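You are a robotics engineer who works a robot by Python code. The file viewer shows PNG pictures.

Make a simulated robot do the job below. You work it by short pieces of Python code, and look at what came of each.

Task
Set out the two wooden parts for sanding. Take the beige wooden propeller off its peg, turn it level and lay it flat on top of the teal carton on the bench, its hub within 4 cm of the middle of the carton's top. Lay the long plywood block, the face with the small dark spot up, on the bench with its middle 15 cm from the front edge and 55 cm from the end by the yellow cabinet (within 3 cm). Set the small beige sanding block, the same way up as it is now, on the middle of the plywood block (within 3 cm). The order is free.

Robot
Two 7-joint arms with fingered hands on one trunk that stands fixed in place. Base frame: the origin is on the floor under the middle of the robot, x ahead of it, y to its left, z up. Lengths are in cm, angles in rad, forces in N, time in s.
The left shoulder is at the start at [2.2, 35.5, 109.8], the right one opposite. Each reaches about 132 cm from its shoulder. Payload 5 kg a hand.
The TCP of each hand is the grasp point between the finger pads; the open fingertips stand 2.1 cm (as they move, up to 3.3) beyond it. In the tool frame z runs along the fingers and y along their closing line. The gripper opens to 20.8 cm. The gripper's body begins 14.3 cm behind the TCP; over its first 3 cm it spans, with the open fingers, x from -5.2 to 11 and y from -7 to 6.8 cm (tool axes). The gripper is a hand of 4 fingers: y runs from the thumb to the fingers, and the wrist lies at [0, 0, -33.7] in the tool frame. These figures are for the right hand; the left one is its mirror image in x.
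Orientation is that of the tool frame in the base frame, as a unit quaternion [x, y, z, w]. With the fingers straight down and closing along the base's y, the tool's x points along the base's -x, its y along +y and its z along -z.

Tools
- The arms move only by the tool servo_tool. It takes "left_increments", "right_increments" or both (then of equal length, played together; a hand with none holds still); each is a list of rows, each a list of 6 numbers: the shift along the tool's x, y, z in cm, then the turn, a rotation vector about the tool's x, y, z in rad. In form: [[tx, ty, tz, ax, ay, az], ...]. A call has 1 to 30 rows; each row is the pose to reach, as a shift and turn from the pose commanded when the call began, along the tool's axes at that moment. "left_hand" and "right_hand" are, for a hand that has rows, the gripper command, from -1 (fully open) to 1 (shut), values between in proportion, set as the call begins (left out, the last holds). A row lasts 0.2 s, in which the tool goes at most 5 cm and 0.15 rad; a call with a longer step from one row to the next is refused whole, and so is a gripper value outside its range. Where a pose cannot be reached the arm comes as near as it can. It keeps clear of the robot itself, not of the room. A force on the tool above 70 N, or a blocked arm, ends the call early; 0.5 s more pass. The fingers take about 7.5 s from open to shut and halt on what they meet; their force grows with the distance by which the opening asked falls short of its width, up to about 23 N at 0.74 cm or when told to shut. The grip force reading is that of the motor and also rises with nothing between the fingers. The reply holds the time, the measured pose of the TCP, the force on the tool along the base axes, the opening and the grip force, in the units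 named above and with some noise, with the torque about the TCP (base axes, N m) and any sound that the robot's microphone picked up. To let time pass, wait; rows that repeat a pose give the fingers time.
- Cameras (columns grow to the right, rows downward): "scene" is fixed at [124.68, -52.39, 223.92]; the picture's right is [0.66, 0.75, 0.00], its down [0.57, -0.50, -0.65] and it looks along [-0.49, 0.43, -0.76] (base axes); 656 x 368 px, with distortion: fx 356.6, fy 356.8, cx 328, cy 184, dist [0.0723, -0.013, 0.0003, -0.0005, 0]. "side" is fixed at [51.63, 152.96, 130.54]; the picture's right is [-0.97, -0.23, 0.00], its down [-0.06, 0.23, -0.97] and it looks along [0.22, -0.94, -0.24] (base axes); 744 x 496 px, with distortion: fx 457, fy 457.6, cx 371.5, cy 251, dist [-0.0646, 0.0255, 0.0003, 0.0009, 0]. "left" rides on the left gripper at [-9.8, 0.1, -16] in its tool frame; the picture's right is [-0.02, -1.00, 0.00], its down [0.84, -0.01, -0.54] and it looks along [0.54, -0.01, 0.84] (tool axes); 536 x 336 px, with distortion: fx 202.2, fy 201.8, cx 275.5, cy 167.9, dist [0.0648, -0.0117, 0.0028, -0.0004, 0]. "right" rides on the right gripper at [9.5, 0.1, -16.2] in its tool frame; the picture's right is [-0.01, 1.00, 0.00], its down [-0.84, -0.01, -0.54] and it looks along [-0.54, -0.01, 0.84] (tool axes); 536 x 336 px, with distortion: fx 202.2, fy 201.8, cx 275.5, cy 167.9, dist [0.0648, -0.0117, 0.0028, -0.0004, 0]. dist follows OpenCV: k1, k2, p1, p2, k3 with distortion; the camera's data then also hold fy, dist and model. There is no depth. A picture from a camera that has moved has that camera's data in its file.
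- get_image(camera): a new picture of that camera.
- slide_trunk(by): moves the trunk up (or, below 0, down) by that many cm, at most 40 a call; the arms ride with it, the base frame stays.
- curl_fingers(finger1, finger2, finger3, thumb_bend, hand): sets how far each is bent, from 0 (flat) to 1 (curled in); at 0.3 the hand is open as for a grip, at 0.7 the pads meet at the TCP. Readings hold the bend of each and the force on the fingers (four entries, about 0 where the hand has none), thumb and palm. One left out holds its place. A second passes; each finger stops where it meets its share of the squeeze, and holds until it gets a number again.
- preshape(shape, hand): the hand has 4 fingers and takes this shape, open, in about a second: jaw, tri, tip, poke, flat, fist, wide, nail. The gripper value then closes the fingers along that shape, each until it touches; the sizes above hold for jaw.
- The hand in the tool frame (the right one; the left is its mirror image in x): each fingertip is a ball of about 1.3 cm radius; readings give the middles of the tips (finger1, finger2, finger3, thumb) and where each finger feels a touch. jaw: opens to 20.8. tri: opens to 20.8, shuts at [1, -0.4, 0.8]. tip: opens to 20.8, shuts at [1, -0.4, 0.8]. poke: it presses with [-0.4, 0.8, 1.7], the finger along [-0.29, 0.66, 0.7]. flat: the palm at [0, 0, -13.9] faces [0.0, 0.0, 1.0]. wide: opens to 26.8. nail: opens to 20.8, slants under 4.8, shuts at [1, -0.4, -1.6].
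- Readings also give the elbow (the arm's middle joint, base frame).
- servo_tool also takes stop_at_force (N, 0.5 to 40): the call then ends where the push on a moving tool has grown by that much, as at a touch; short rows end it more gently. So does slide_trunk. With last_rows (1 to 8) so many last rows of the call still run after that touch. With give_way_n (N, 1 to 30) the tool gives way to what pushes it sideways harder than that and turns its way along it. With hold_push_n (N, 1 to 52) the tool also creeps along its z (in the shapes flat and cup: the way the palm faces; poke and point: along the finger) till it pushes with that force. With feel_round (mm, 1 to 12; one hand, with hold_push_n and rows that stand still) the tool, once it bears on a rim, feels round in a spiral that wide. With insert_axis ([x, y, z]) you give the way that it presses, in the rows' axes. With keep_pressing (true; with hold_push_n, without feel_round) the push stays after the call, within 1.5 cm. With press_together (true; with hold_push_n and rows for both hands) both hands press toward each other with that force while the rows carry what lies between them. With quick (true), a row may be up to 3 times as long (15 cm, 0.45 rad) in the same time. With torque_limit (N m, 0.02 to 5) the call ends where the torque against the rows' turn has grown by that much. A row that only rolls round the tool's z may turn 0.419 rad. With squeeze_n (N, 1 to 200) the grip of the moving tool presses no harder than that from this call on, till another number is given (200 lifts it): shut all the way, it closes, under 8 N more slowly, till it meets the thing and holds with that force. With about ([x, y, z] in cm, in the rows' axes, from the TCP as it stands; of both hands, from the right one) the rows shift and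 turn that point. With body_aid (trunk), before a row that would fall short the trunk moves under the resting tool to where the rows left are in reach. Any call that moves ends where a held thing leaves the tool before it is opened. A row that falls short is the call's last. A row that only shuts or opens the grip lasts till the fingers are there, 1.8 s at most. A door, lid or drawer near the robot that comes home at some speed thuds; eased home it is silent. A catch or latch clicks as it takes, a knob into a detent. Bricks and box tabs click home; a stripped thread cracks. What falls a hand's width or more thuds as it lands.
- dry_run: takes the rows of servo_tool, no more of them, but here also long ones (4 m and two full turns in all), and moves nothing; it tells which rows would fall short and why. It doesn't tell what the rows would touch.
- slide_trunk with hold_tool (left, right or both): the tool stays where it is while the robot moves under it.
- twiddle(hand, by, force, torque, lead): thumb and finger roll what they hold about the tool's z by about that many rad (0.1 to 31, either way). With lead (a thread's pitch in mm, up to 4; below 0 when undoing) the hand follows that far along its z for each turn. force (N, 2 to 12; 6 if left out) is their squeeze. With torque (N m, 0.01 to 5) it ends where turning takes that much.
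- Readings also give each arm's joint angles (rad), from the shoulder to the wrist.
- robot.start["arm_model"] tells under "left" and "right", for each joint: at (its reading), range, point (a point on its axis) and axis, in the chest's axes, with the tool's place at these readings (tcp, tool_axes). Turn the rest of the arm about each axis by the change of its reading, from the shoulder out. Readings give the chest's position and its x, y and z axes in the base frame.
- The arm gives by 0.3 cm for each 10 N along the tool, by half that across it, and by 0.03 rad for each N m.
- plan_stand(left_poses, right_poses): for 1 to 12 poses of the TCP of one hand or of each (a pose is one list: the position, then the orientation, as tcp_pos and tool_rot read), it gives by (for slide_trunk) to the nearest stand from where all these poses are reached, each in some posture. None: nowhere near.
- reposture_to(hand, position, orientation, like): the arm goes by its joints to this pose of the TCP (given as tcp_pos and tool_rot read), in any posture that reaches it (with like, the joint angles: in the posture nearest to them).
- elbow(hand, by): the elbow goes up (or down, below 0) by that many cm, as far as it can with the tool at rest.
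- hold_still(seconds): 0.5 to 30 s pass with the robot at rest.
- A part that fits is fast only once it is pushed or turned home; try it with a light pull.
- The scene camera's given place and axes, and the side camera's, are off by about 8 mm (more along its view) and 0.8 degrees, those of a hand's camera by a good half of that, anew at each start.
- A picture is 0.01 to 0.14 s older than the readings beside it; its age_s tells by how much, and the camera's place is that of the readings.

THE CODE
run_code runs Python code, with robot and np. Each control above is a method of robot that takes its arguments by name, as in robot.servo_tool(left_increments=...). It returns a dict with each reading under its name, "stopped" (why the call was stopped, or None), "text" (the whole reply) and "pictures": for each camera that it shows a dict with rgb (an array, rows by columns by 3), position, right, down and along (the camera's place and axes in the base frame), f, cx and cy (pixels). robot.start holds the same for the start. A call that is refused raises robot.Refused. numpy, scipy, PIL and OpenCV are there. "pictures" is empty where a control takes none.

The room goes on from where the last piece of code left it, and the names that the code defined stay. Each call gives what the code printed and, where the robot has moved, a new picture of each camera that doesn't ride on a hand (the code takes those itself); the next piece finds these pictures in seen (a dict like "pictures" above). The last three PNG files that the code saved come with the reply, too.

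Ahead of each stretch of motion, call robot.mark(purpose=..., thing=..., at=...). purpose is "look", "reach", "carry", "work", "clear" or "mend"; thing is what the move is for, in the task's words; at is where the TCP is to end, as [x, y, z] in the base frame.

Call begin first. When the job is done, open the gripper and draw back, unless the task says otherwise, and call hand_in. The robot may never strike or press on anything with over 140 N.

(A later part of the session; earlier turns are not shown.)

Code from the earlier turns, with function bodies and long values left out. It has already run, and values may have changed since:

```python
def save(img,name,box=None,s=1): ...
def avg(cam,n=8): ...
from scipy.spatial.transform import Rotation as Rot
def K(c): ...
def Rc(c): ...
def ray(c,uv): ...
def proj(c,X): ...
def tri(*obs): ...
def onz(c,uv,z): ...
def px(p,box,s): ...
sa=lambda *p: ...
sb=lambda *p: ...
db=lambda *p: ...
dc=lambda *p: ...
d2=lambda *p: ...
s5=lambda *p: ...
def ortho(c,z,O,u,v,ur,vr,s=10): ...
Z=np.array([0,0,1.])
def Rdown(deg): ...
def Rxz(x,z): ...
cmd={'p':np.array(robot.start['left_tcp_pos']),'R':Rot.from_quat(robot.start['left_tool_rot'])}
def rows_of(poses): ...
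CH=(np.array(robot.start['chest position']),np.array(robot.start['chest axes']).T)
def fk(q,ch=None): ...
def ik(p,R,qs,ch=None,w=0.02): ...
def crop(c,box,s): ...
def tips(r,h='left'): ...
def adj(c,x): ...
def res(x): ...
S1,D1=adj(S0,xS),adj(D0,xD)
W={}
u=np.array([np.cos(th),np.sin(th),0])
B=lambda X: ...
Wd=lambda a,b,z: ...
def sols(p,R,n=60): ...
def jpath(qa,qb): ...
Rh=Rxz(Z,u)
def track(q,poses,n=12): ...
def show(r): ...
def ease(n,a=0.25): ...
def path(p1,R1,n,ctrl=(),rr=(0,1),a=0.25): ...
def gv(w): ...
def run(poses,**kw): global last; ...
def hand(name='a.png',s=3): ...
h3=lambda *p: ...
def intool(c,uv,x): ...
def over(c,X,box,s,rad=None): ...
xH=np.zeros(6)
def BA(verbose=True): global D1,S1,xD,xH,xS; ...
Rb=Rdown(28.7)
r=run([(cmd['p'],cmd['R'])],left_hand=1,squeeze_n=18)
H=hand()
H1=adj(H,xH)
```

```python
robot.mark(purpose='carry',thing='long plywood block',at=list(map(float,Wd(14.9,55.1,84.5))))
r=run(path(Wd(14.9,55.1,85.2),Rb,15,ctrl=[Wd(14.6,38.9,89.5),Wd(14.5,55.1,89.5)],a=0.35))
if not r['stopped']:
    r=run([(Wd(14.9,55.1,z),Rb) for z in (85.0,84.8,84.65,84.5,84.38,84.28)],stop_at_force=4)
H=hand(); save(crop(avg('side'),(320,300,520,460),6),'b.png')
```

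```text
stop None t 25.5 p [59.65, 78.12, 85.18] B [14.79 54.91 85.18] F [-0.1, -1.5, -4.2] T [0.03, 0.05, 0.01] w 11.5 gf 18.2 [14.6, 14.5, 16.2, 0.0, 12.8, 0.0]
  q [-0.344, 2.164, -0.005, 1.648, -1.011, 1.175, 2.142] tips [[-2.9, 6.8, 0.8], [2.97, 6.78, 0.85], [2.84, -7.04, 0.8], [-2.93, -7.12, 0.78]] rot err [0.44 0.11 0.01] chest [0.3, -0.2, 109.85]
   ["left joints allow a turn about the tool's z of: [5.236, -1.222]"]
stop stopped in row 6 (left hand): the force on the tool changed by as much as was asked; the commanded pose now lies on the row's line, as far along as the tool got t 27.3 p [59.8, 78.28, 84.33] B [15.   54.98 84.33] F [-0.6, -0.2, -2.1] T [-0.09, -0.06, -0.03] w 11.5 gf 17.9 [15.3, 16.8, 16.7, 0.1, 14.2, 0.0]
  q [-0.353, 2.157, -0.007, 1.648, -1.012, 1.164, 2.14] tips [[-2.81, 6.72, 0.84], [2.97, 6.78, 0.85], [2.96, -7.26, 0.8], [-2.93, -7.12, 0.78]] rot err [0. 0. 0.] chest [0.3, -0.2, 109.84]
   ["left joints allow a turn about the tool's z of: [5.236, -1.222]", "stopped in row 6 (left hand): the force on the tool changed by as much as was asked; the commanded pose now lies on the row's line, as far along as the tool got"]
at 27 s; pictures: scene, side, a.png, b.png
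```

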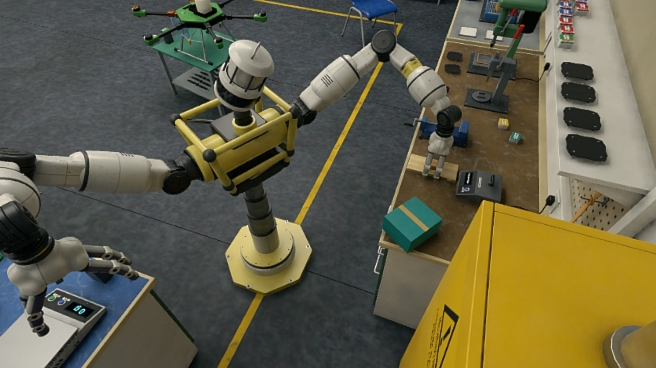

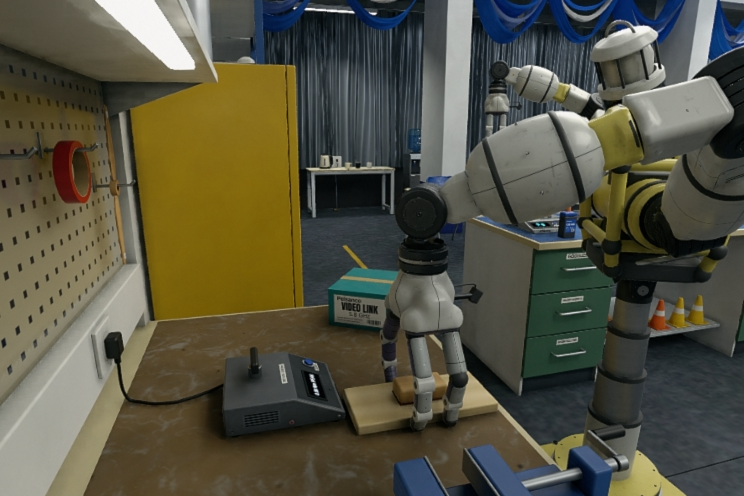

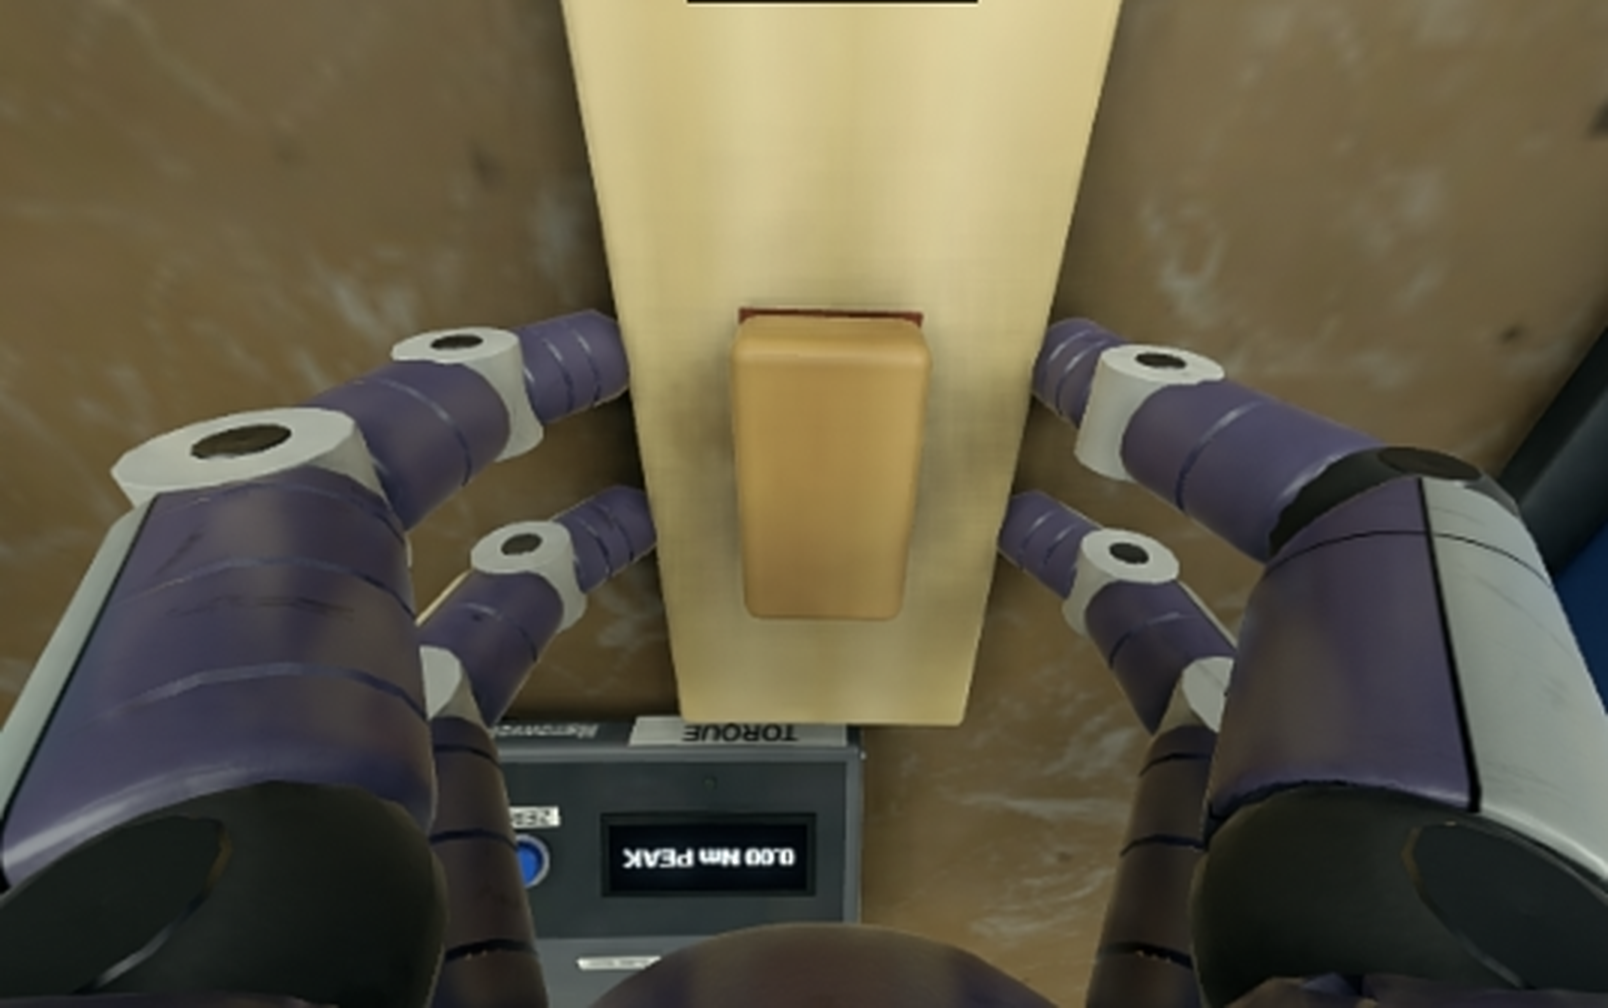

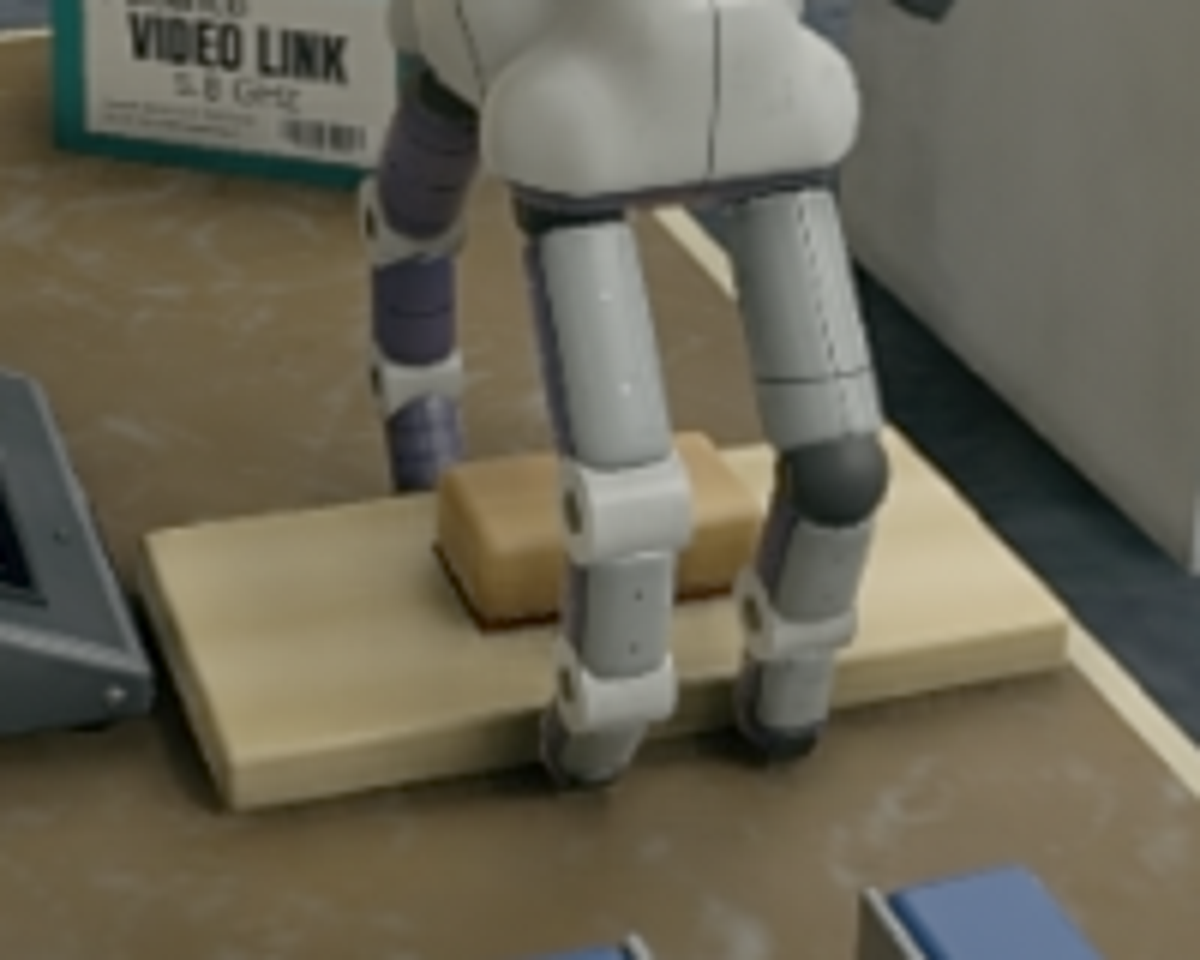

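```python
up=Wd(15.5,54.5,97)
robot.mark(purpose='clear',thing='long plywood block',at=list(map(float,up)))
r=run([(cmd['p'],cmd['R'])],left_hand=gv(13.2))
if r['left_gripper_width']>12.6:
    r=run(path(up,Rb,7,ctrl=[Wd(15,55,92)],a=0.4))
H=hand()
qa=np.array(r['left_joint angles'])
hub=W['hub']
for dd in (24,20):
  for seed in ([1.79,0.89,-1.68,1.57,0.15,-1.17,-0.06],[1.5,0.89,-1.2,1.57,0.05,-1.17,-0.3],[2.0,0.85,-2.0,1.57,0.25,-1.17,0.1],[1.2,0.76,-0.8,1.57,-0.08,-1.19,-0.54]):
    qb,e=ik(hub-dd*u,Rh,np.array(seed)); print(dd,qb,np.array(jpath(qa,qb)),B(fk(qb)[2][3]))
qb,e=ik(hub-20*u,Rh,np.array([1.79,0.89,-1.68,1.57,0.15,-1.17,-0.06]))
for t in np.linspace(0,1,11):
    p,R,J=fk(qa+(qb-qa)*t); print(B(p),B(J[5]),B(J[3]))
```

```text
stop None t 28.5 p [59.8, 78.28, 84.33] B [15.   54.98 84.33] F [0.4, 0.2, 0.6] T [-0.05, -0.05, -0.02] w 13.26 gf 0.1 [0.0, 0.3, 0.1, 0.0, 0.0, 0.1]
  q [-0.353, 2.159, -0.007, 1.649, -1.012, 1.164, 2.142] tips [[-2.96, 7.88, 0.76], [2.88, 7.84, 0.87], [2.88, -8.01, 0.85], [-2.93, -7.9, 0.74]] rot err [ 0.11  0.03 -0.  ] chest [0.3, -0.21, 109.85]
   ['left_mean force: [-0.28, 0.17, -0.47]', "left joints allow a turn about the tool's z of: [5.236, -1.222]"]
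stop None t 30.3 p [60.2, 78.16, 96.93] B [15.29 54.69 96.93] F [1.2, -0.6, 0.4] T [0.01, 0.04, 0.02] w 13.28 gf 0.2 [0.0, 0.1, 0.1, 0.0, 0.0, 0.1]
  q [-0.255, 2.225, 0.04, 1.562, -0.923, 1.346, 2.091] tips [[-2.96, 7.88, 0.76], [2.88, 7.84, 0.87], [2.87, -7.85, 0.83], [-2.93, -7.9, 0.74]] rot err [ 0.22  0.06 -0.1 ] chest [0.13, 0.04, 110.05]
   ["left joints allow a turn about the tool's z of: [5.236, -1.222]"]
24 [ 1.79  0.91 -1.68  1.63  0.15 -1.21 -0.06] [17.7  65.9  96.8   2.53] [ -8.42  62.47 116.6 ]
24 [ 1.47  0.89 -1.22  1.63  0.04 -1.23 -0.29] [18.1  65.5  96.8   2.59] [ -7.53  61.15 107.22]
24 [ 2.01  0.87 -2.    1.63  0.23 -1.18  0.1 ] [17.5  68.8  96.5   2.54] [ -9.62  61.84 123.21]
24 [ 1.2   0.77 -0.79  1.63 -0.08 -1.23 -0.54] [18.3  66.4  96.8   2.73] [-7.72 56.99 97.88]
20 [ 1.78  0.88 -1.68  1.51  0.15 -1.13 -0.06] [18.9 69.7 96.8  2.5] [ -7.8   60.7  116.54]
20 [ 1.48  0.85 -1.22  1.51  0.04 -1.15 -0.3 ] [19.1  68.7  96.8   2.56] [ -6.99  59.43 107.39]
20 [ 1.99  0.84 -2.    1.51  0.23 -1.1   0.1 ] [19.1  73.3  96.5   2.51] [ -8.94  60.02 122.96]
20 [ 1.23  0.74 -0.8   1.51 -0.08 -1.15 -0.54] [19.5 69.4 96.8  2.7] [-7.19 55.38 98.55]
[15.34 54.6  96.76] [ 15.35  54.53 130.47] [-26.38  74.94 138.81]
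[20.42 55.13 96.99] [ 13.8   65.49 128.38] [-30.12  81.7  134.32]
[26.23 55.09 98.19] [ 12.6   72.84 123.4 ] [-32.32  86.52 128.12]
[32.3  54.7  99.78] [ 12.47  75.9  116.91] [-32.63  89.14 121.12]
[ 38.24  53.54 101.16] [ 13.61  74.57 110.51] [-31.    89.48 114.34]
[ 43.7   50.87 102.19] [ 15.67  69.29 105.66] [-27.68  87.67 108.73]
[ 48.29  46.2  103.25] [ 17.97  60.95 103.37] [-23.15  84.02 105.11]
[ 51.49  39.66 105.03] [ 19.65  50.7  104.03] [-18.12  78.98 104.01]
[ 52.85  32.15 108.16] [ 20.01  39.76 107.44] [-13.38  73.05 105.67]
[ 52.11  25.07 112.99] [ 18.65  29.19 112.93] [ -9.71  66.79 109.98]
[ 49.28  19.83 119.64] [ 15.57  19.83 119.64] [ -7.8   60.7  116.54]
at 30 s; pictures: scene, side, a.png
```

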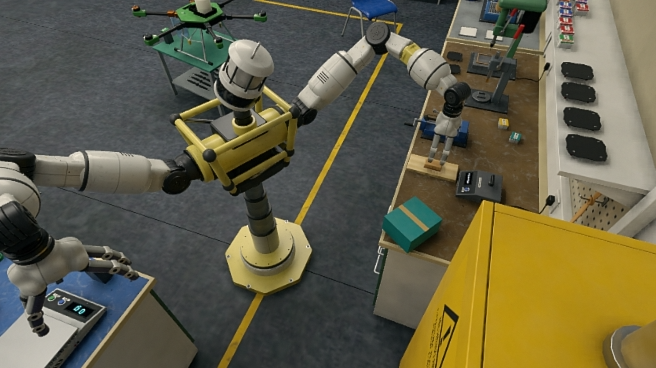

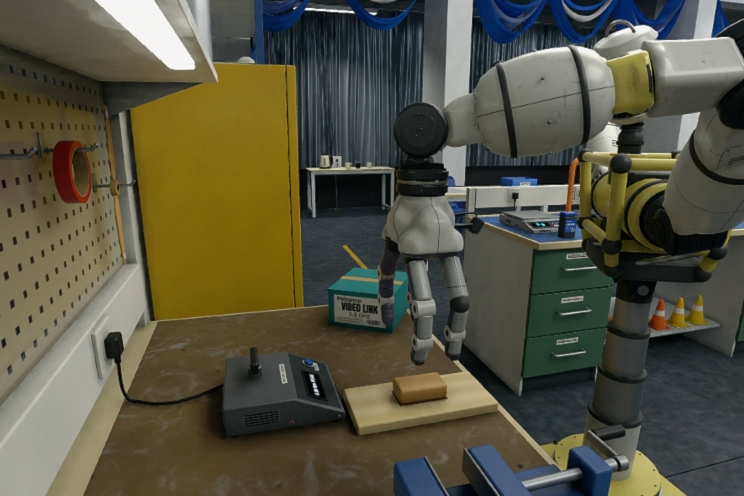

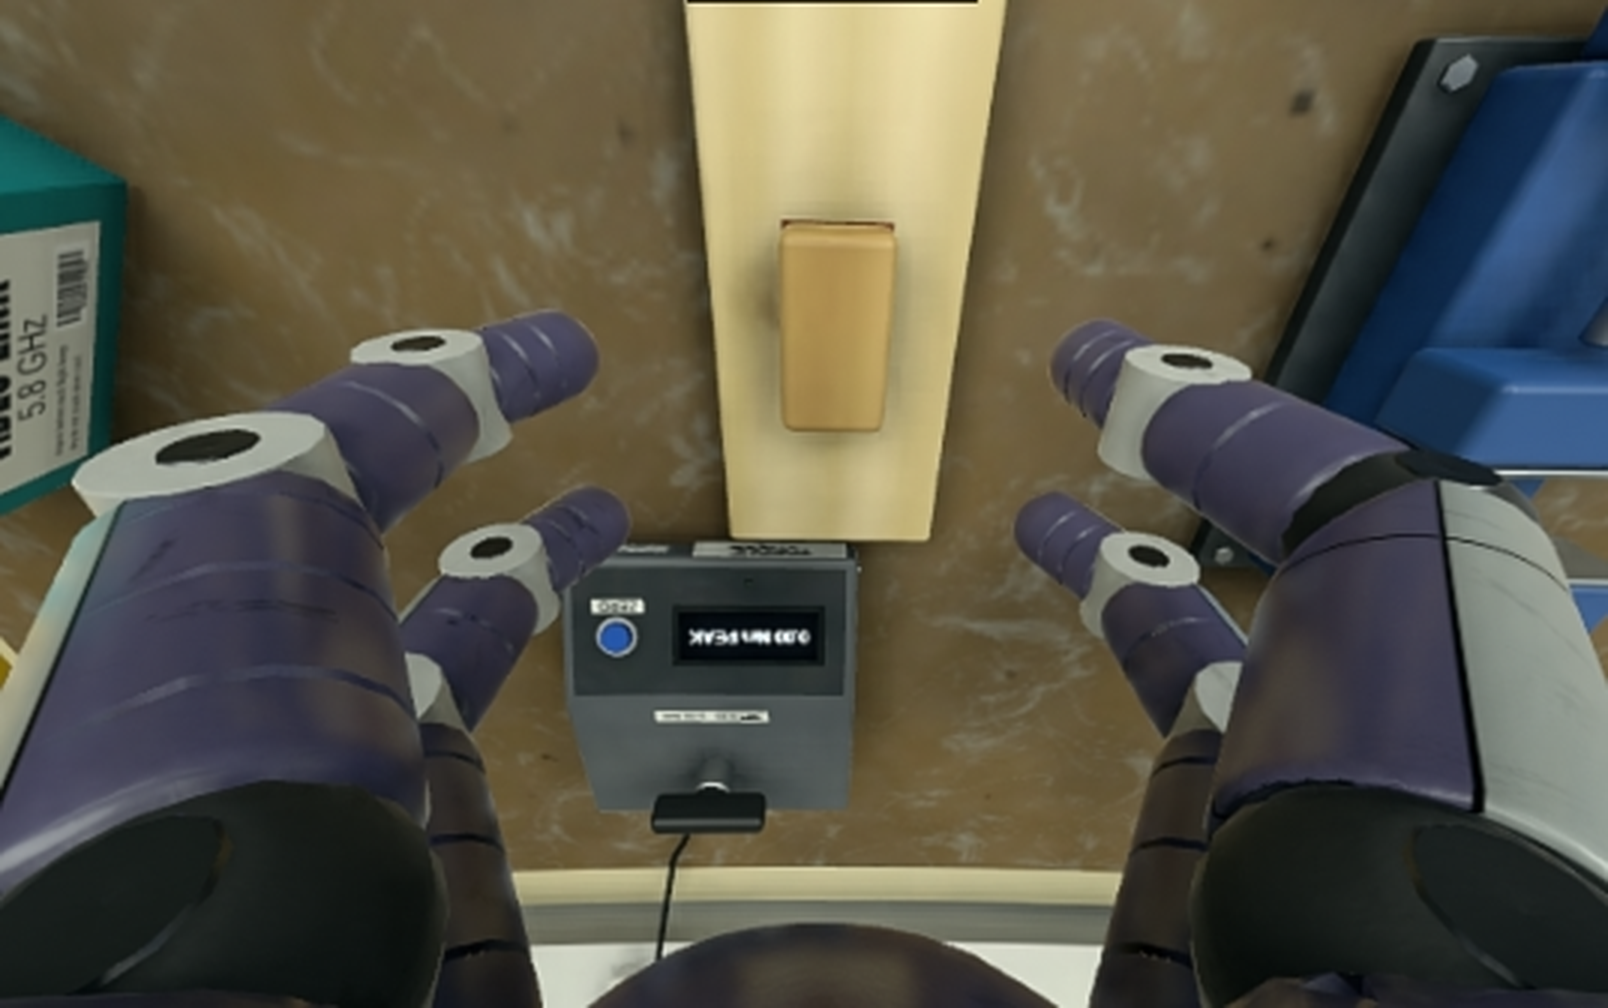

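```python
def handpts(w=7):
    P=[((-9.8,0,-16),3),((0,0,-18),7),((0,0,-26),5),((0,0,-33.7),7)]
    for sx in(-2.9,2.9):
        for sy in(-1,1): P+=[((sx,sy*(w/2+1.3),.8),1.3),((sx,sy*(w/2+3.3),-2),1.6),((sx,sy*(6.2+w*.28),-7),1.8),((sx,sy*5.5,-13),1.8)]
    return np.array([p for p,_ in P]),np.array([r for _,r in P])
BOX={'tester':((29,38,80),(50,57,96)),'vise':((-8,76,80),(30,97,95)),'carton':((-1,-2,80),(25,25,92)),'shelf':((48,3,139),(80,200,146)),'wall':((63,0,80),(80,200,146)),'cab':((26,-90,0),(90,-21,152))}
def clear(q,w=7):
    p,R,J=fk(q);P,rad=handpts(w);P=R.apply(P)+p
    P=np.vstack([P]+[J[3]+(J[5]-J[3])*t for t in np.linspace(0,1,6)]);rad=np.r_[rad,[9]*6];P=B(P)
    return np.array([(np.linalg.norm(np.maximum(0,np.maximum(np.array(a)-P,P-np.array(b))),axis=1)-rad).min() for a,b in BOX.values()])
def Rp(deg,hd=28.7):
    a=np.radians(deg);h=np.radians(hd);f=np.array([np.cos(h),np.sin(h),0]);return Rxz(f*np.cos(a)+Z*np.sin(a),f*np.sin(a)-Z*np.cos(a))
print(BOX.keys())
for st,pit in (((16,53,108),0),((18,52,111),15),((22,48,112),30),((26,46,113),45),((20,48,112),20)):
    qs,e=ik(Wd(*st),Rp(pit),qa)
    for seed in ([1.79,0.89,-1.68,1.57,0.15,-1.17,-0.06],[1.5,0.89,-1.2,1.57,0.05,-1.17,-0.3]):
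        qb,e=ik(hub-24*u,Rh,np.array(seed))
        print(st,pit,qs,np.array(jpath(qs,qb)),np.min([clear(qs+(qb-qs)*t) for t in np.linspace(0,1,25)],0))
```

```text
dict_keys(['tester', 'vise', 'carton', 'shelf', 'wall', 'cab'])
(16, 53, 108) 0 [-0.25  2.31  0.12  1.42 -0.83  1.5   2.04] [ 22.6   70.4  107.7    2.52] [ 0.35  2.26 11.78 15.27  8.52 30.87]
(16, 53, 108) 0 [-0.25  2.31  0.12  1.42 -0.83  1.5   2.04] [ 22.4   67.5  107.7    2.58] [ 3.78  0.54 13.89 15.27  8.53 30.87]
(18, 52, 111) 15 [-0.08  2.31  0.07  1.59 -0.98  1.3   2.16] [ 18.4   61.1  110.9    2.42] [ 4.17  3.33 12.74 15.27 10.01 30.87]
(18, 52, 111) 15 [-0.08  2.31  0.07  1.59 -0.98  1.3   2.16] [ 19.2   60.8  111.     2.49] [ 7.43  1.02 14.71 13.71  9.86 30.87]
(22, 48, 112) 30 [-0.04  2.33  0.06  1.74 -1.19  1.05  2.36] [ 16.7   54.9  112.     2.29] [ 5.89  3.81 13.13 15.27 11.09 30.87]
(22, 48, 112) 30 [-0.04  2.33  0.06  1.74 -1.19  1.05  2.36] [ 18.5   56.2  112.     2.37] [ 9.03  1.17 15.02 11.19 11.   30.87]
(26, 46, 113) 45 [-0.03  2.25  0.09  1.87 -1.59  0.93  2.65] [ 11.2   44.1  112.4    2.31] [ 8.39  3.86 13.92 13.9  12.28 30.87]
(26, 46, 113) 45 [-0.03  2.25  0.09  1.87 -1.59  0.93  2.65] [ 15.3  49.5 112.8   2.4] [11.36  1.06 15.34  9.32 12.18 30.87]
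(20, 48, 112) 20 [-0.12  2.35  0.11  1.62 -1.02  1.21  2.23] [ 20.1   61.8  112.     2.36] [ 4.56  3.49 12.81 15.27 10.19 30.87]
(20, 48, 112) 20 [-0.12  2.35  0.11  1.62 -1.02  1.21  2.23] [ 21.    60.7  112.     2.43] [ 7.68  1.04 14.74 12.66 10.02 30.87]
at 30 s; pictures: none, as the robot has not moved
```

```python
out=[]
for st,pit in (((26,42,116),45),((28,38,118),50),((30,35,118),55),((28,35,120),60),((30,28,120),60),((24,40,118),50),((22,35,118),45)):
    qs=qa.copy()
    for t in np.linspace(0,1,6)[1:]: qs,e=ik(cmd['p']+(Wd(*st)-cmd['p'])*t,Rp(pit*t),qs,w=.05)
    for dd in (24,29):
      for seed in ([2.0,0.85,-2.0,1.57,0.25,-1.17,0.1],[1.79,0.89,-1.68,1.57,0.15,-1.17,-0.06]):
        qb,e=ik(hub-dd*u,Rh,np.array(seed))
        print(st,pit,dd,qs,qb[:3],np.array(jpath(qs,qb)),np.min([clear(qs+(qb-qs)*t) for t in np.linspace(0,1,20)],0))
```

```text
(26, 42, 116) 45 24 [-0.07  2.44  0.05  1.83 -1.42  0.81  2.64] [ 2.01  0.87 -2.  ] [ 17.8   61.9  112.     2.16] [ 3.56  4.11 10.59 15.27 11.79 30.87]
(26, 42, 116) 45 24 [-0.07  2.44  0.05  1.83 -1.42  0.81  2.64] [ 1.79  0.91 -1.68] [ 19.    59.1  116.     2.15] [ 6.56  4.17 13.43 14.47 11.53 30.87]
(26, 42, 116) 45 29 [-0.07  2.44  0.05  1.83 -1.42  0.81  2.64] [ 2.04  0.91 -2.  ] [ 14.9   55.1  114.6    2.24] [ 5.89  5.18 10.53 16.56 15.6  30.87]
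(26, 42, 116) 45 29 [-0.07  2.44  0.05  1.83 -1.42  0.81  2.64] [ 1.8   0.95 -1.68] [ 16.5   53.2  116.     2.23] [ 8.29  5.13 12.83 13.98 15.36 30.87]
(28, 38, 118) 50 24 [-0.13  2.51  0.09  1.83 -1.51  0.75  2.78] [ 2.01  0.87 -2.  ] [ 21.7   69.9  112.     2.12] [ 3.56  4.05 10.73 15.27 11.64 30.87]
(28, 38, 118) 50 24 [-0.13  2.51  0.09  1.83 -1.51  0.75  2.78] [ 1.79  0.91 -1.68] [ 22.   66.2 116.5   2.1] [ 6.58  4.18 13.49 13.69 11.39 30.87]
(28, 38, 118) 50 29 [-0.13  2.51  0.09  1.83 -1.51  0.75  2.78] [ 2.04  0.91 -2.  ] [ 18.7  62.6 114.5   2.2] [ 5.86  5.19 10.53 16.56 15.48 30.87]
(28, 38, 118) 50 29 [-0.13  2.51  0.09  1.83 -1.51  0.75  2.78] [ 1.8   0.95 -1.68] [ 19.1   59.8  118.     2.19] [ 8.34  5.23 12.82 13.48 15.21 30.87]
(30, 35, 118) 55 24 [-0.19  2.54  0.11  1.84 -1.68  0.72  2.97] [ 2.01  0.87 -2.  ] [ 24.   72.3 112.2   2.1] [ 3.42  3.88 10.76 15.27 11.76 30.87]
(30, 35, 118) 55 24 [-0.19  2.54  0.11  1.84 -1.68  0.72  2.97] [ 1.79  0.91 -1.68] [ 23.8   68.3  116.7    2.09] [ 6.51  4.07 13.52 13.71 11.48 30.87]
(30, 35, 118) 55 29 [-0.19  2.54  0.11  1.84 -1.68  0.72  2.97] [ 2.04  0.91 -2.  ] [ 21.    64.7  114.7    2.19] [ 5.86  5.07 10.55 16.56 15.57 30.87]
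(30, 35, 118) 55 29 [-0.19  2.54  0.11  1.84 -1.68  0.72  2.97] [ 1.8   0.95 -1.68] [ 20.9   61.7  118.     2.19] [ 8.41  5.18 12.85 13.44 15.3  30.87]
(28, 35, 120) 60 24 [-0.21  2.28  0.36  1.93 -1.95  1.01  3.  ] [ 2.01  0.87 -2.  ] [  9.9   45.2  115.7    2.39] [ 8.51  4.22 12.08 15.27 13.42 30.87]
(28, 35, 120) 60 24 [-0.21  2.28  0.36  1.93 -1.95  1.01  3.  ] [ 1.79  0.91 -1.68] [ 12.7   45.2  117.4    2.39] [10.98  4.04 14.44 11.5  12.7  30.87]
(28, 35, 120) 60 29 [-0.21  2.28  0.36  1.93 -1.95  1.01  3.  ] [ 2.04  0.91 -2.  ] [  8.2   40.4  116.1    2.49] [12.04  5.31 13.03 14.67 17.66 30.78]
(28, 35, 120) 60 29 [-0.21  2.28  0.36  1.93 -1.95  1.01  3.  ] [ 1.8   0.95 -1.68] [ 11.2  42.3 117.3   2.5] [13.45  4.88 14.37 11.62 16.97 30.87]
(30, 28, 120) 60 24 [-0.46  2.28  0.65  1.84 -2.    1.14  3.  ] [ 2.01  0.87 -2.  ] [ 16.3   50.5  116.6    2.38] [ 8.02  3.42 12.06 15.27 12.85 30.81]
(30, 28, 120) 60 24 [-0.46  2.28  0.65  1.84 -2.    1.14  3.  ] [ 1.79  0.91 -1.68] [ 18.1   50.8  118.5    2.38] [10.4   3.22 14.33 11.33 12.13 30.87]
(30, 28, 120) 60 29 [-0.46  2.28  0.65  1.84 -2.    1.14  3.  ] [ 2.04  0.91 -2.  ] [ 13.4   44.9  117.2    2.48] [11.42  4.62 12.95 14.33 16.95 30.58]
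(30, 28, 120) 60 29 [-0.46  2.28  0.65  1.84 -2.    1.14  3.  ] [ 1.8   0.95 -1.68] [ 15.5   46.9  118.4    2.49] [12.92  4.16 14.29 11.18 16.28 30.87]
(24, 40, 118) 50 24 [-0.02  2.47  0.05  1.93 -1.55  0.79  2.8 ] [ 2.01  0.87 -2.  ] [ 17.5   59.1  114.     2.23] [ 5.4   4.82 11.16 15.27 12.57 30.87]
(24, 40, 118) 50 24 [-0.02  2.47  0.05  1.93 -1.55  0.79  2.8 ] [ 1.79  0.91 -1.68] [ 19.    57.5  117.9    2.22] [ 8.26  4.64 13.9  12.95 12.21 30.87]
(24, 40, 118) 50 29 [-0.02  2.47  0.05  1.93 -1.55  0.79  2.8 ] [ 2.04  0.91 -2.  ] [ 14.8   52.4  116.2    2.31] [ 8.    5.92 11.35 16.56 16.54 30.87]
(24, 40, 118) 50 29 [-0.02  2.47  0.05  1.93 -1.55  0.79  2.8 ] [ 1.8   0.95 -1.68] [ 16.7   52.   118.     2.31] [10.03  5.61 13.43 12.87 16.18 30.87]
(22, 35, 118) 45 24 [-0.08  2.55  0.13  1.88 -1.37  0.83  2.74] [ 2.01  0.87 -2.  ] [ 25.5   72.2  113.     2.25] [ 5.03  5.07 11.05 15.27 12.01 30.87]
(22, 35, 118) 45 24 [-0.08  2.55  0.13  1.88 -1.37  0.83  2.74] [ 1.79  0.91 -1.68] [ 26.3   70.1  117.1    2.24] [ 7.72  4.78 13.74 12.37 11.83 30.87]
(22, 35, 118) 45 29 [-0.08  2.55  0.13  1.88 -1.37  0.83  2.74] [ 2.04  0.91 -2.  ] [ 22.7   65.1  115.2    2.32] [ 7.51  6.22 11.02 16.18 15.92 30.87]
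(22, 35, 118) 45 29 [-0.08  2.55  0.13  1.88 -1.37  0.83  2.74] [ 1.8   0.95 -1.68] [ 23.9   63.8  118.     2.31] [ 9.53  5.84 13.16 12.58 15.67 30.87]
at 30 s; pictures: none, as the robot has not moved
```

```python
print('crank',B(tri((S1,s5(228,120)),(D1,d2(1245,860)))[0]),'jaw',B(tri((S1,s5(445,115)),(D1,d2(985,925)))[0]))
CH0=CH
for by in (10,12):
    CH=(CH0[0]+[0,0,by+.3],CH0[1])
    for dd in (24,28):
      for seed in ([2.0,0.85,-2.0,1.57,0.25,-1.17,0.1],[1.79,0.89,-1.75,1.57,0.15,-1.17,-0.06],[1.57,0.89,-1.55,1.57,0.05,-1.17,0],[1.35,0.89,-1.2,1.57,0.05,-1.17,-0.3]):
        qb,e=ik(hub-dd*u,Rh,np.array(seed))
        print(by,dd,qb,np.array(jpath(qa,qb)),np.min([clear(qa+(qb-qa)*t,13.2) for t in np.linspace(0,1,25)],0))
```

```text
crank [-6.55 79.54 89.08] jaw [17.02 83.85 92.67]
10 24 [ 1.9   0.88 -2.04  1.65  0.1  -1.21  0.24] [ 17.7   66.7  103.     2.45] [-1.8   8.16  6.7  15.27 10.87 29.13]
10 24 [ 1.71  0.92 -1.76  1.65  0.04 -1.22  0.1 ] [ 17.3   63.1  106.1    2.43] [ 1.29  8.92 10.2  15.27 10.13 29.13]
10 24 [ 1.57  0.93 -1.56  1.65 -0.01 -1.22  0.  ] [ 17.2   61.8  106.4    2.43] [ 2.89  8.99 11.95 15.27  9.93 29.13]
10 24 [ 1.31  0.89 -1.2   1.65 -0.09 -1.21 -0.18] [ 16.8   60.9  106.5    2.48] [ 5.22  6.84 13.81 15.27  9.9  29.13]
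10 28 [ 1.92  0.91 -2.04  1.75  0.1  -1.29  0.24] [ 16.4   62.8  104.6    2.48] [-1.47  9.16  6.51 16.19 13.46 29.13]
10 28 [ 1.71  0.95 -1.76  1.75  0.04 -1.3   0.1 ] [ 16.2   59.5  106.1    2.45] [ 2.69  9.68  9.59 16.19 12.74 29.13]
10 28 [ 1.57  0.96 -1.56  1.75 -0.01 -1.3   0.  ] [ 16.2   58.6  106.4    2.45] [ 4.06  9.69 11.12 16.19 12.55 29.13]
10 28 [ 1.3   0.92 -1.2   1.75 -0.09 -1.29 -0.18] [ 16.   58.  106.3   2.5] [ 5.15  7.17 12.84 15.99 12.57 29.13]
12 24 [ 1.87  0.88 -2.04  1.64  0.08 -1.22  0.27] [ 17.9   66.7  103.5    2.43] [-1.8   9.39  6.81 15.27 11.13 29.13]
12 24 [ 1.68  0.92 -1.77  1.64  0.01 -1.22  0.12] [ 17.4   62.9  107.8    2.41] [ 1.87 10.35 10.3  15.27 10.33 29.13]
12 24 [ 1.55  0.92 -1.57  1.64 -0.03 -1.22  0.03] [ 17.2   61.5  108.2    2.41] [ 3.47 10.34 12.04 15.27 10.09 29.13]
12 24 [ 1.29  0.9  -1.2   1.64 -0.12 -1.21 -0.16] [ 16.7   60.3  108.3    2.45] [ 5.86  8.3  13.88 15.27 10.07 29.13]
12 28 [ 1.89  0.9  -2.05  1.75  0.08 -1.29  0.26] [ 16.5   62.7  105.3    2.46] [-0.87 10.43  6.71 16.19 13.72 29.13]
12 28 [ 1.69  0.95 -1.77  1.75  0.01 -1.3   0.12] [ 16.2   59.3  107.8    2.43] [ 3.27 11.1   9.74 16.19 12.93 29.13]
12 28 [ 1.54  0.95 -1.57  1.75 -0.03 -1.3   0.03] [ 16.2   58.2  108.1    2.43] [ 4.59 11.03 11.28 16.19 12.7  29.13]
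12 28 [ 1.27  0.92 -1.21  1.75 -0.11 -1.29 -0.15] [ 15.8   57.4  108.2    2.48] [ 6.54  8.56 12.97 15.94 12.7  29.13]
at 30 s; pictures: none, as the robot has not moved
```

```python
CH=(np.array(last['chest position']),np.array(last['chest axes']).T)
BOX['vise']=((0,76,80),(30,97,93)); BOX['crank']=((-9,77,80),(0,90,91))
ps=path(Wd(26,44,118),Rp(50),13,ctrl=[Wd(17,52,109)],a=0.3)
d=robot.dry_run(left_increments=rows_of(ps)); print(d['text'])
if 'short' not in d['text']:
    robot.mark(purpose='reach',thing='beige wooden propeller',at=list(map(float,hub-0.5*u)))
    r=run(ps,left_hand=gv(6.5)); H=hand()
    qa=np.array(r['left_joint angles'])
    for dd in (22,26):
      for seed in ([2.0,0.85,-2.0,1.57,0.25,-1.17,0.1],[1.9,0.87,-1.85,1.57,0.2,-1.17,0],[1.79,0.89,-1.68,1.57,0.15,-1.17,-0.06]):
        qb,e=ik(hub-dd*u,Rh,np.array(seed))
        print(dd,qb,np.array(jpath(qa,qb)),np.min([clear(qa+(qb-qa)*t) for t in np.linspace(0,1,25)],0))
```

```text
every row is in reach
left fingertips at the last pose, as now bent (base frame): [[77.3, 66.4, 115.2], [80.6, 68.2, 119.7], [73.0, 82.1, 119.7], [69.7, 80.3, 115.2]]
stop None t 33.3 p [74.45, 73.84, 118.18] B [ 25.71  44.05 118.18] F [0.2, -0.9, -0.8] T [0.06, -0.06, 0.03] w 6.49 gf 0.0 [0.0, 0.2, 0.0, 0.0, 0.1, 0.0]
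  q [-0.005, 2.328, 0.091, 1.887, -1.609, 0.888, 2.717] tips [[-2.96, 4.63, 0.78], [2.88, 4.54, 0.78], [2.86, -4.58, 0.8], [-2.95, -4.49, 0.86]] rot err [-0.02  0.15  0.32] chest [0.26, -0.02, 109.77]
   ["left joints allow a turn about the tool's z of: [5.585, -0.175]"]
22 [ 2.    0.86 -2.    1.57  0.23 -1.14  0.11] [ 12.3   50.7  114.2    2.23] [ 5.41  8.47 11.49 15.09 11.08 30.87  8.2 ]
22 [ 1.89  0.88 -1.84  1.57  0.19 -1.16  0.03] [ 12.9   49.3  116.4    2.22] [ 6.99  8.73 13.36 15.09 10.81 30.87  8.22]
22 [ 1.78  0.89 -1.68  1.57  0.15 -1.17 -0.06] [ 13.8   49.1  117.7    2.22] [ 8.39  8.81 14.32 13.   10.57 30.87  7.93]
26 [ 2.02  0.89 -2.    1.68  0.23 -1.22  0.11] [ 10.2   45.5  116.2    2.29] [ 7.63  9.76 11.56 15.62 14.34 30.87  9.02]
26 [ 1.91  0.91 -1.84  1.68  0.19 -1.24  0.03] [ 11.2   44.7  117.2    2.29] [ 8.89  9.91 13.02 14.24 14.08 30.87  9.  ]
26 [ 1.79  0.93 -1.68  1.68  0.15 -1.25 -0.05] [ 12.4  45.1 117.6   2.3] [10.01  9.99 14.04 12.35 13.88 30.87  8.62]
at 33 s; pictures: scene, side, a.png
```

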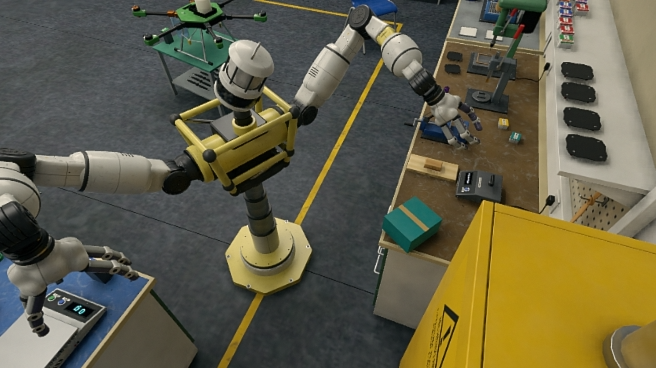

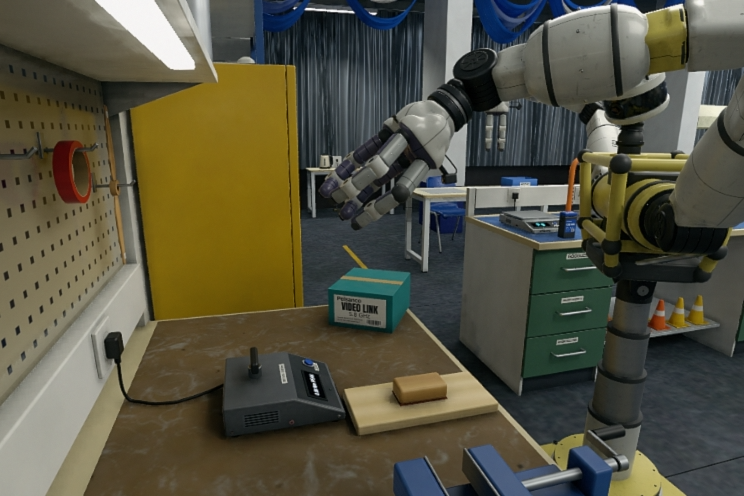

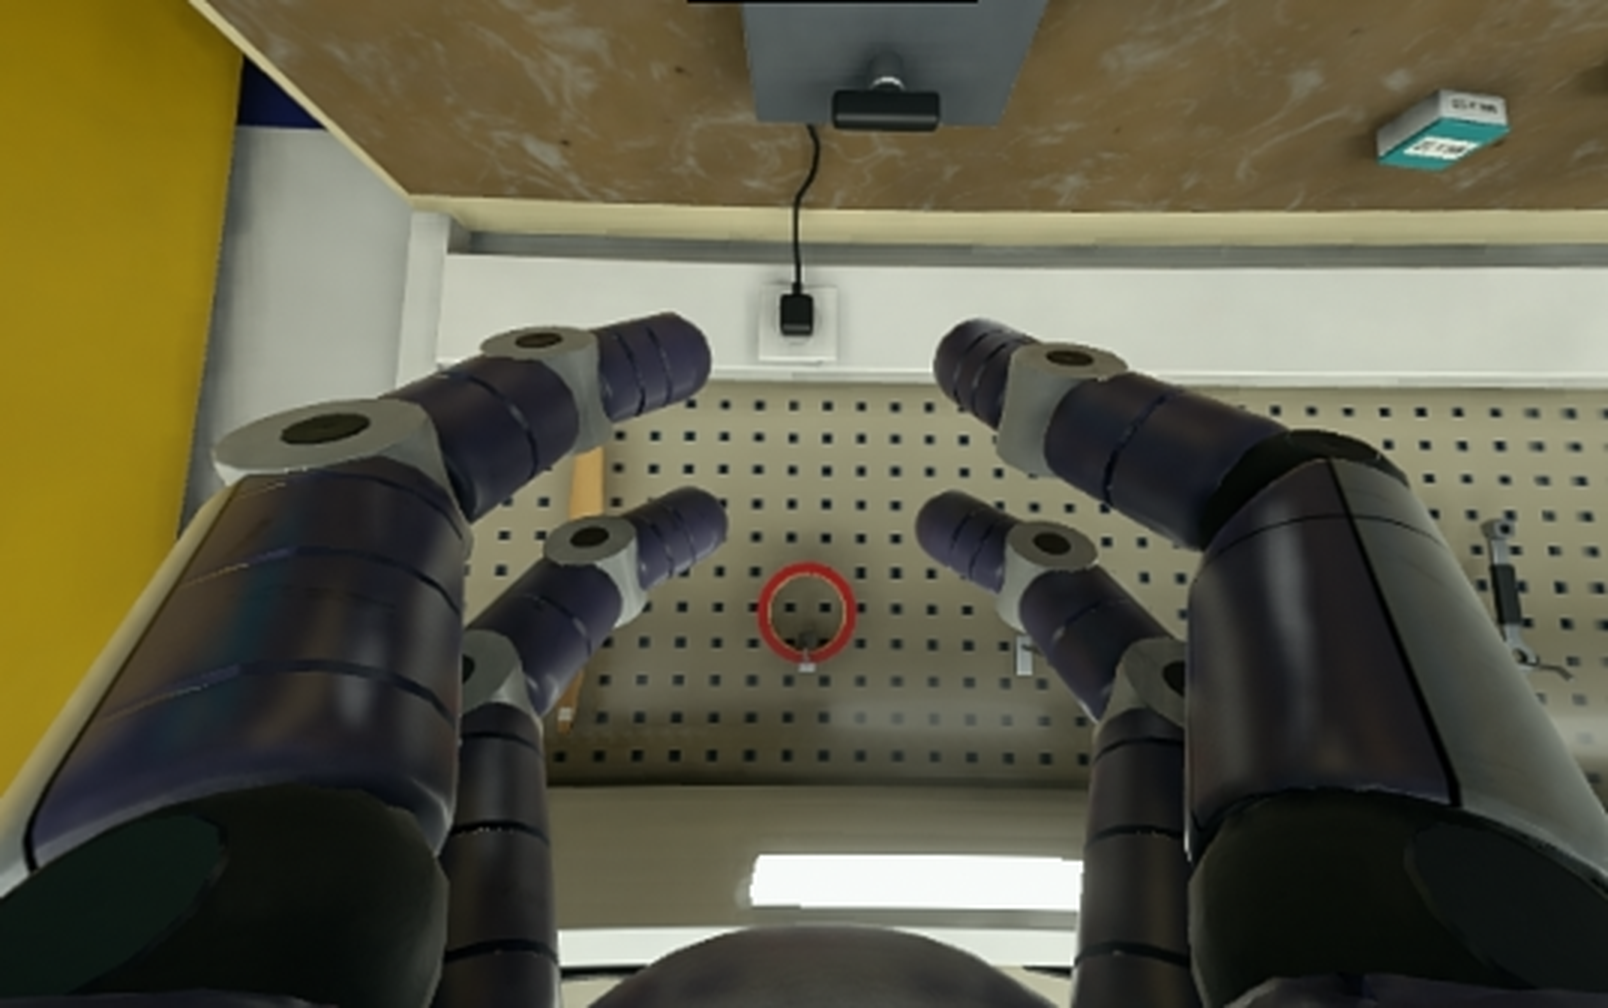

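```python
pp=hub-24*u
qb,e=ik(pp,Rh,np.array([1.79,0.89,-1.68,1.57,0.15,-1.17,-0.06]))
robot.mark(purpose='reach',thing='beige wooden propeller',at=list(map(float,hub-0.5*u)))
try:
    r=robot.reposture_to(hand='left',position=list(map(float,pp)),orientation=list(map(float,Rh.as_quat())),like=list(map(float,qb)))
    last=r; cmd['p'],cmd['R']=pp,Rh; show(r); H=hand()
    print(robot.dry_run(left_increments=rows_of([(hub-8*u,Rh),(hub+0.5*u,Rh)]))['text'])
except robot.Refused as ex: print('refused',ex)
```

```text
refused it found no way there; nothing moved
at 33 s; pictures: scene, side
```

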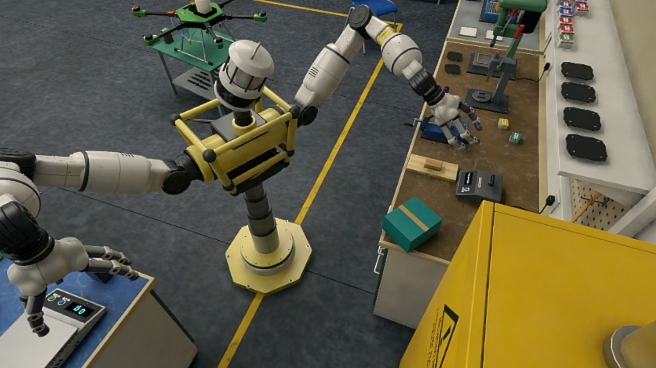

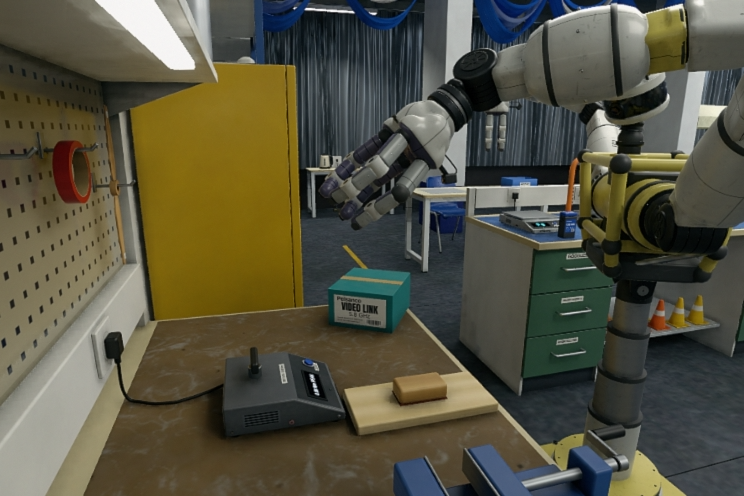

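```python
print(qa,qb)
for t in np.linspace(0,1,11):
    p,R,J=fk(qa+(qb-qa)*t); print(B(p),B(J[5]),B(J[3]),R.apply([0,0,1]),R.apply([1,0,0]))
print(robot.dry_run(left_increments=rows_of([(pp,Rh)]))['text'])
print(robot.dry_run(left_increments=rows_of([(pp,Rh),(hub-0.5*u,Rh)]))['text'])
print(robot.dry_run(left_increments=rows_of([(Wd(36,32,119),Rp(70)*Rot.from_rotvec([0,0,1.57])),(pp,Rxz(-Z,u)),(hub-0.5*u,Rxz(-Z,u))]))['text'])
```

```text
[-0.01  2.33  0.09  1.89 -1.61  0.89  2.72] [ 1.79  0.91 -1.68  1.62  0.15 -1.21 -0.05]
[ 25.74  44.12 118.31] [ -0.02  44.   140.06] [-34.78  75.49 145.23] [ 0.67  0.37 -0.64] [0.56 0.31 0.76]
[ 26.56  46.55 117.58] [  1.23  54.88 138.21] [-37.06  82.43 139.41] [ 0.78  0.14 -0.61] [0.54 0.36 0.77]
[ 28.18  47.24 118.44] [  2.47  62.84 133.68] [-37.8   87.39 132.32] [ 0.89 -0.04 -0.45] [0.43 0.4  0.81]
[ 30.7   47.49 120.3 ] [  4.24  67.06 127.6 ] [-36.81  90.16 124.8 ] [ 0.97 -0.13 -0.22] [0.25 0.45 0.85]
[ 34.05  47.57 121.97] [  6.68  67.25 121.29] [-34.12  90.69 117.74] [ 0.99 -0.12  0.02] [0.05 0.51 0.86]
[ 37.97  46.82 122.54] [  9.51  63.66 116.01] [-30.02  89.11 111.95] [ 0.98 -0.03  0.19] [-0.14  0.55  0.83]
[ 42.    44.23 121.84] [ 12.18  57.   112.65] [-24.99  85.7  108.09] [0.96 0.09 0.27] [-0.28  0.54  0.8 ]
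[ 45.36  39.32 120.43] [ 14.07  48.24 111.6 ] [-19.66  80.86 106.61] [0.94 0.21 0.26] [-0.33  0.48  0.81]
[ 47.26  32.63 119.14] [ 14.68  38.47 112.75] [-14.69  75.06 107.67] [0.93 0.31 0.19] [-0.3   0.37  0.88]
[ 47.22  25.55 118.69] [ 13.8   28.73 115.63] [-10.77  68.77 111.19] [0.91 0.39 0.09] [-0.19  0.22  0.96]
[ 45.28  19.83 119.64] [ 11.57  19.83 119.64] [ -8.48  62.45 116.79] [ 0.88  0.48 -0.  ] [0. 0. 1.]
left hand would fall short: row 1 (row 1: joint 1, 7 at its end (1 is at the shoulder); short by 6.6 cm and 0.157 rad; another posture of the arm reaches the last pose; with body_aid the robot looks for a place from which the rows are in reach)
left fingertips at the last pose, as now bent (base frame): [[106.1, 58.4, 116.7], [106.0, 58.5, 122.5], [101.7, 66.4, 122.5], [101.7, 66.4, 116.7]]
left hand would fall short: row 1, 2 (row 1: joint 1, 7 at its end (1 is at the shoulder); short by 6.6 cm and 0.157 rad; another posture of the arm reaches the last pose; with body_aid the robot looks for a place from which the rows are in reach)
left fingertips at the last pose, as now bent (base frame): [[126.7, 69.8, 116.7], [126.6, 69.9, 122.5], [122.3, 77.7, 122.5], [122.3, 77.7, 116.7]]
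left hand would fall short: row 2, 3 (row 2: joint 1, 7 at its end (1 is at the shoulder); short by 8.6 cm and 2.618 rad; another posture of the arm reaches the last pose; with body_aid the robot looks for a place from which the rows are in reach)
left fingertips at the last pose, as now bent (base frame): [[122.2, 77.8, 122.5], [122.3, 77.7, 116.7], [126.6, 69.9, 116.7], [126.6, 69.9, 122.5]]
at 33 s; pictures: scene, side
```

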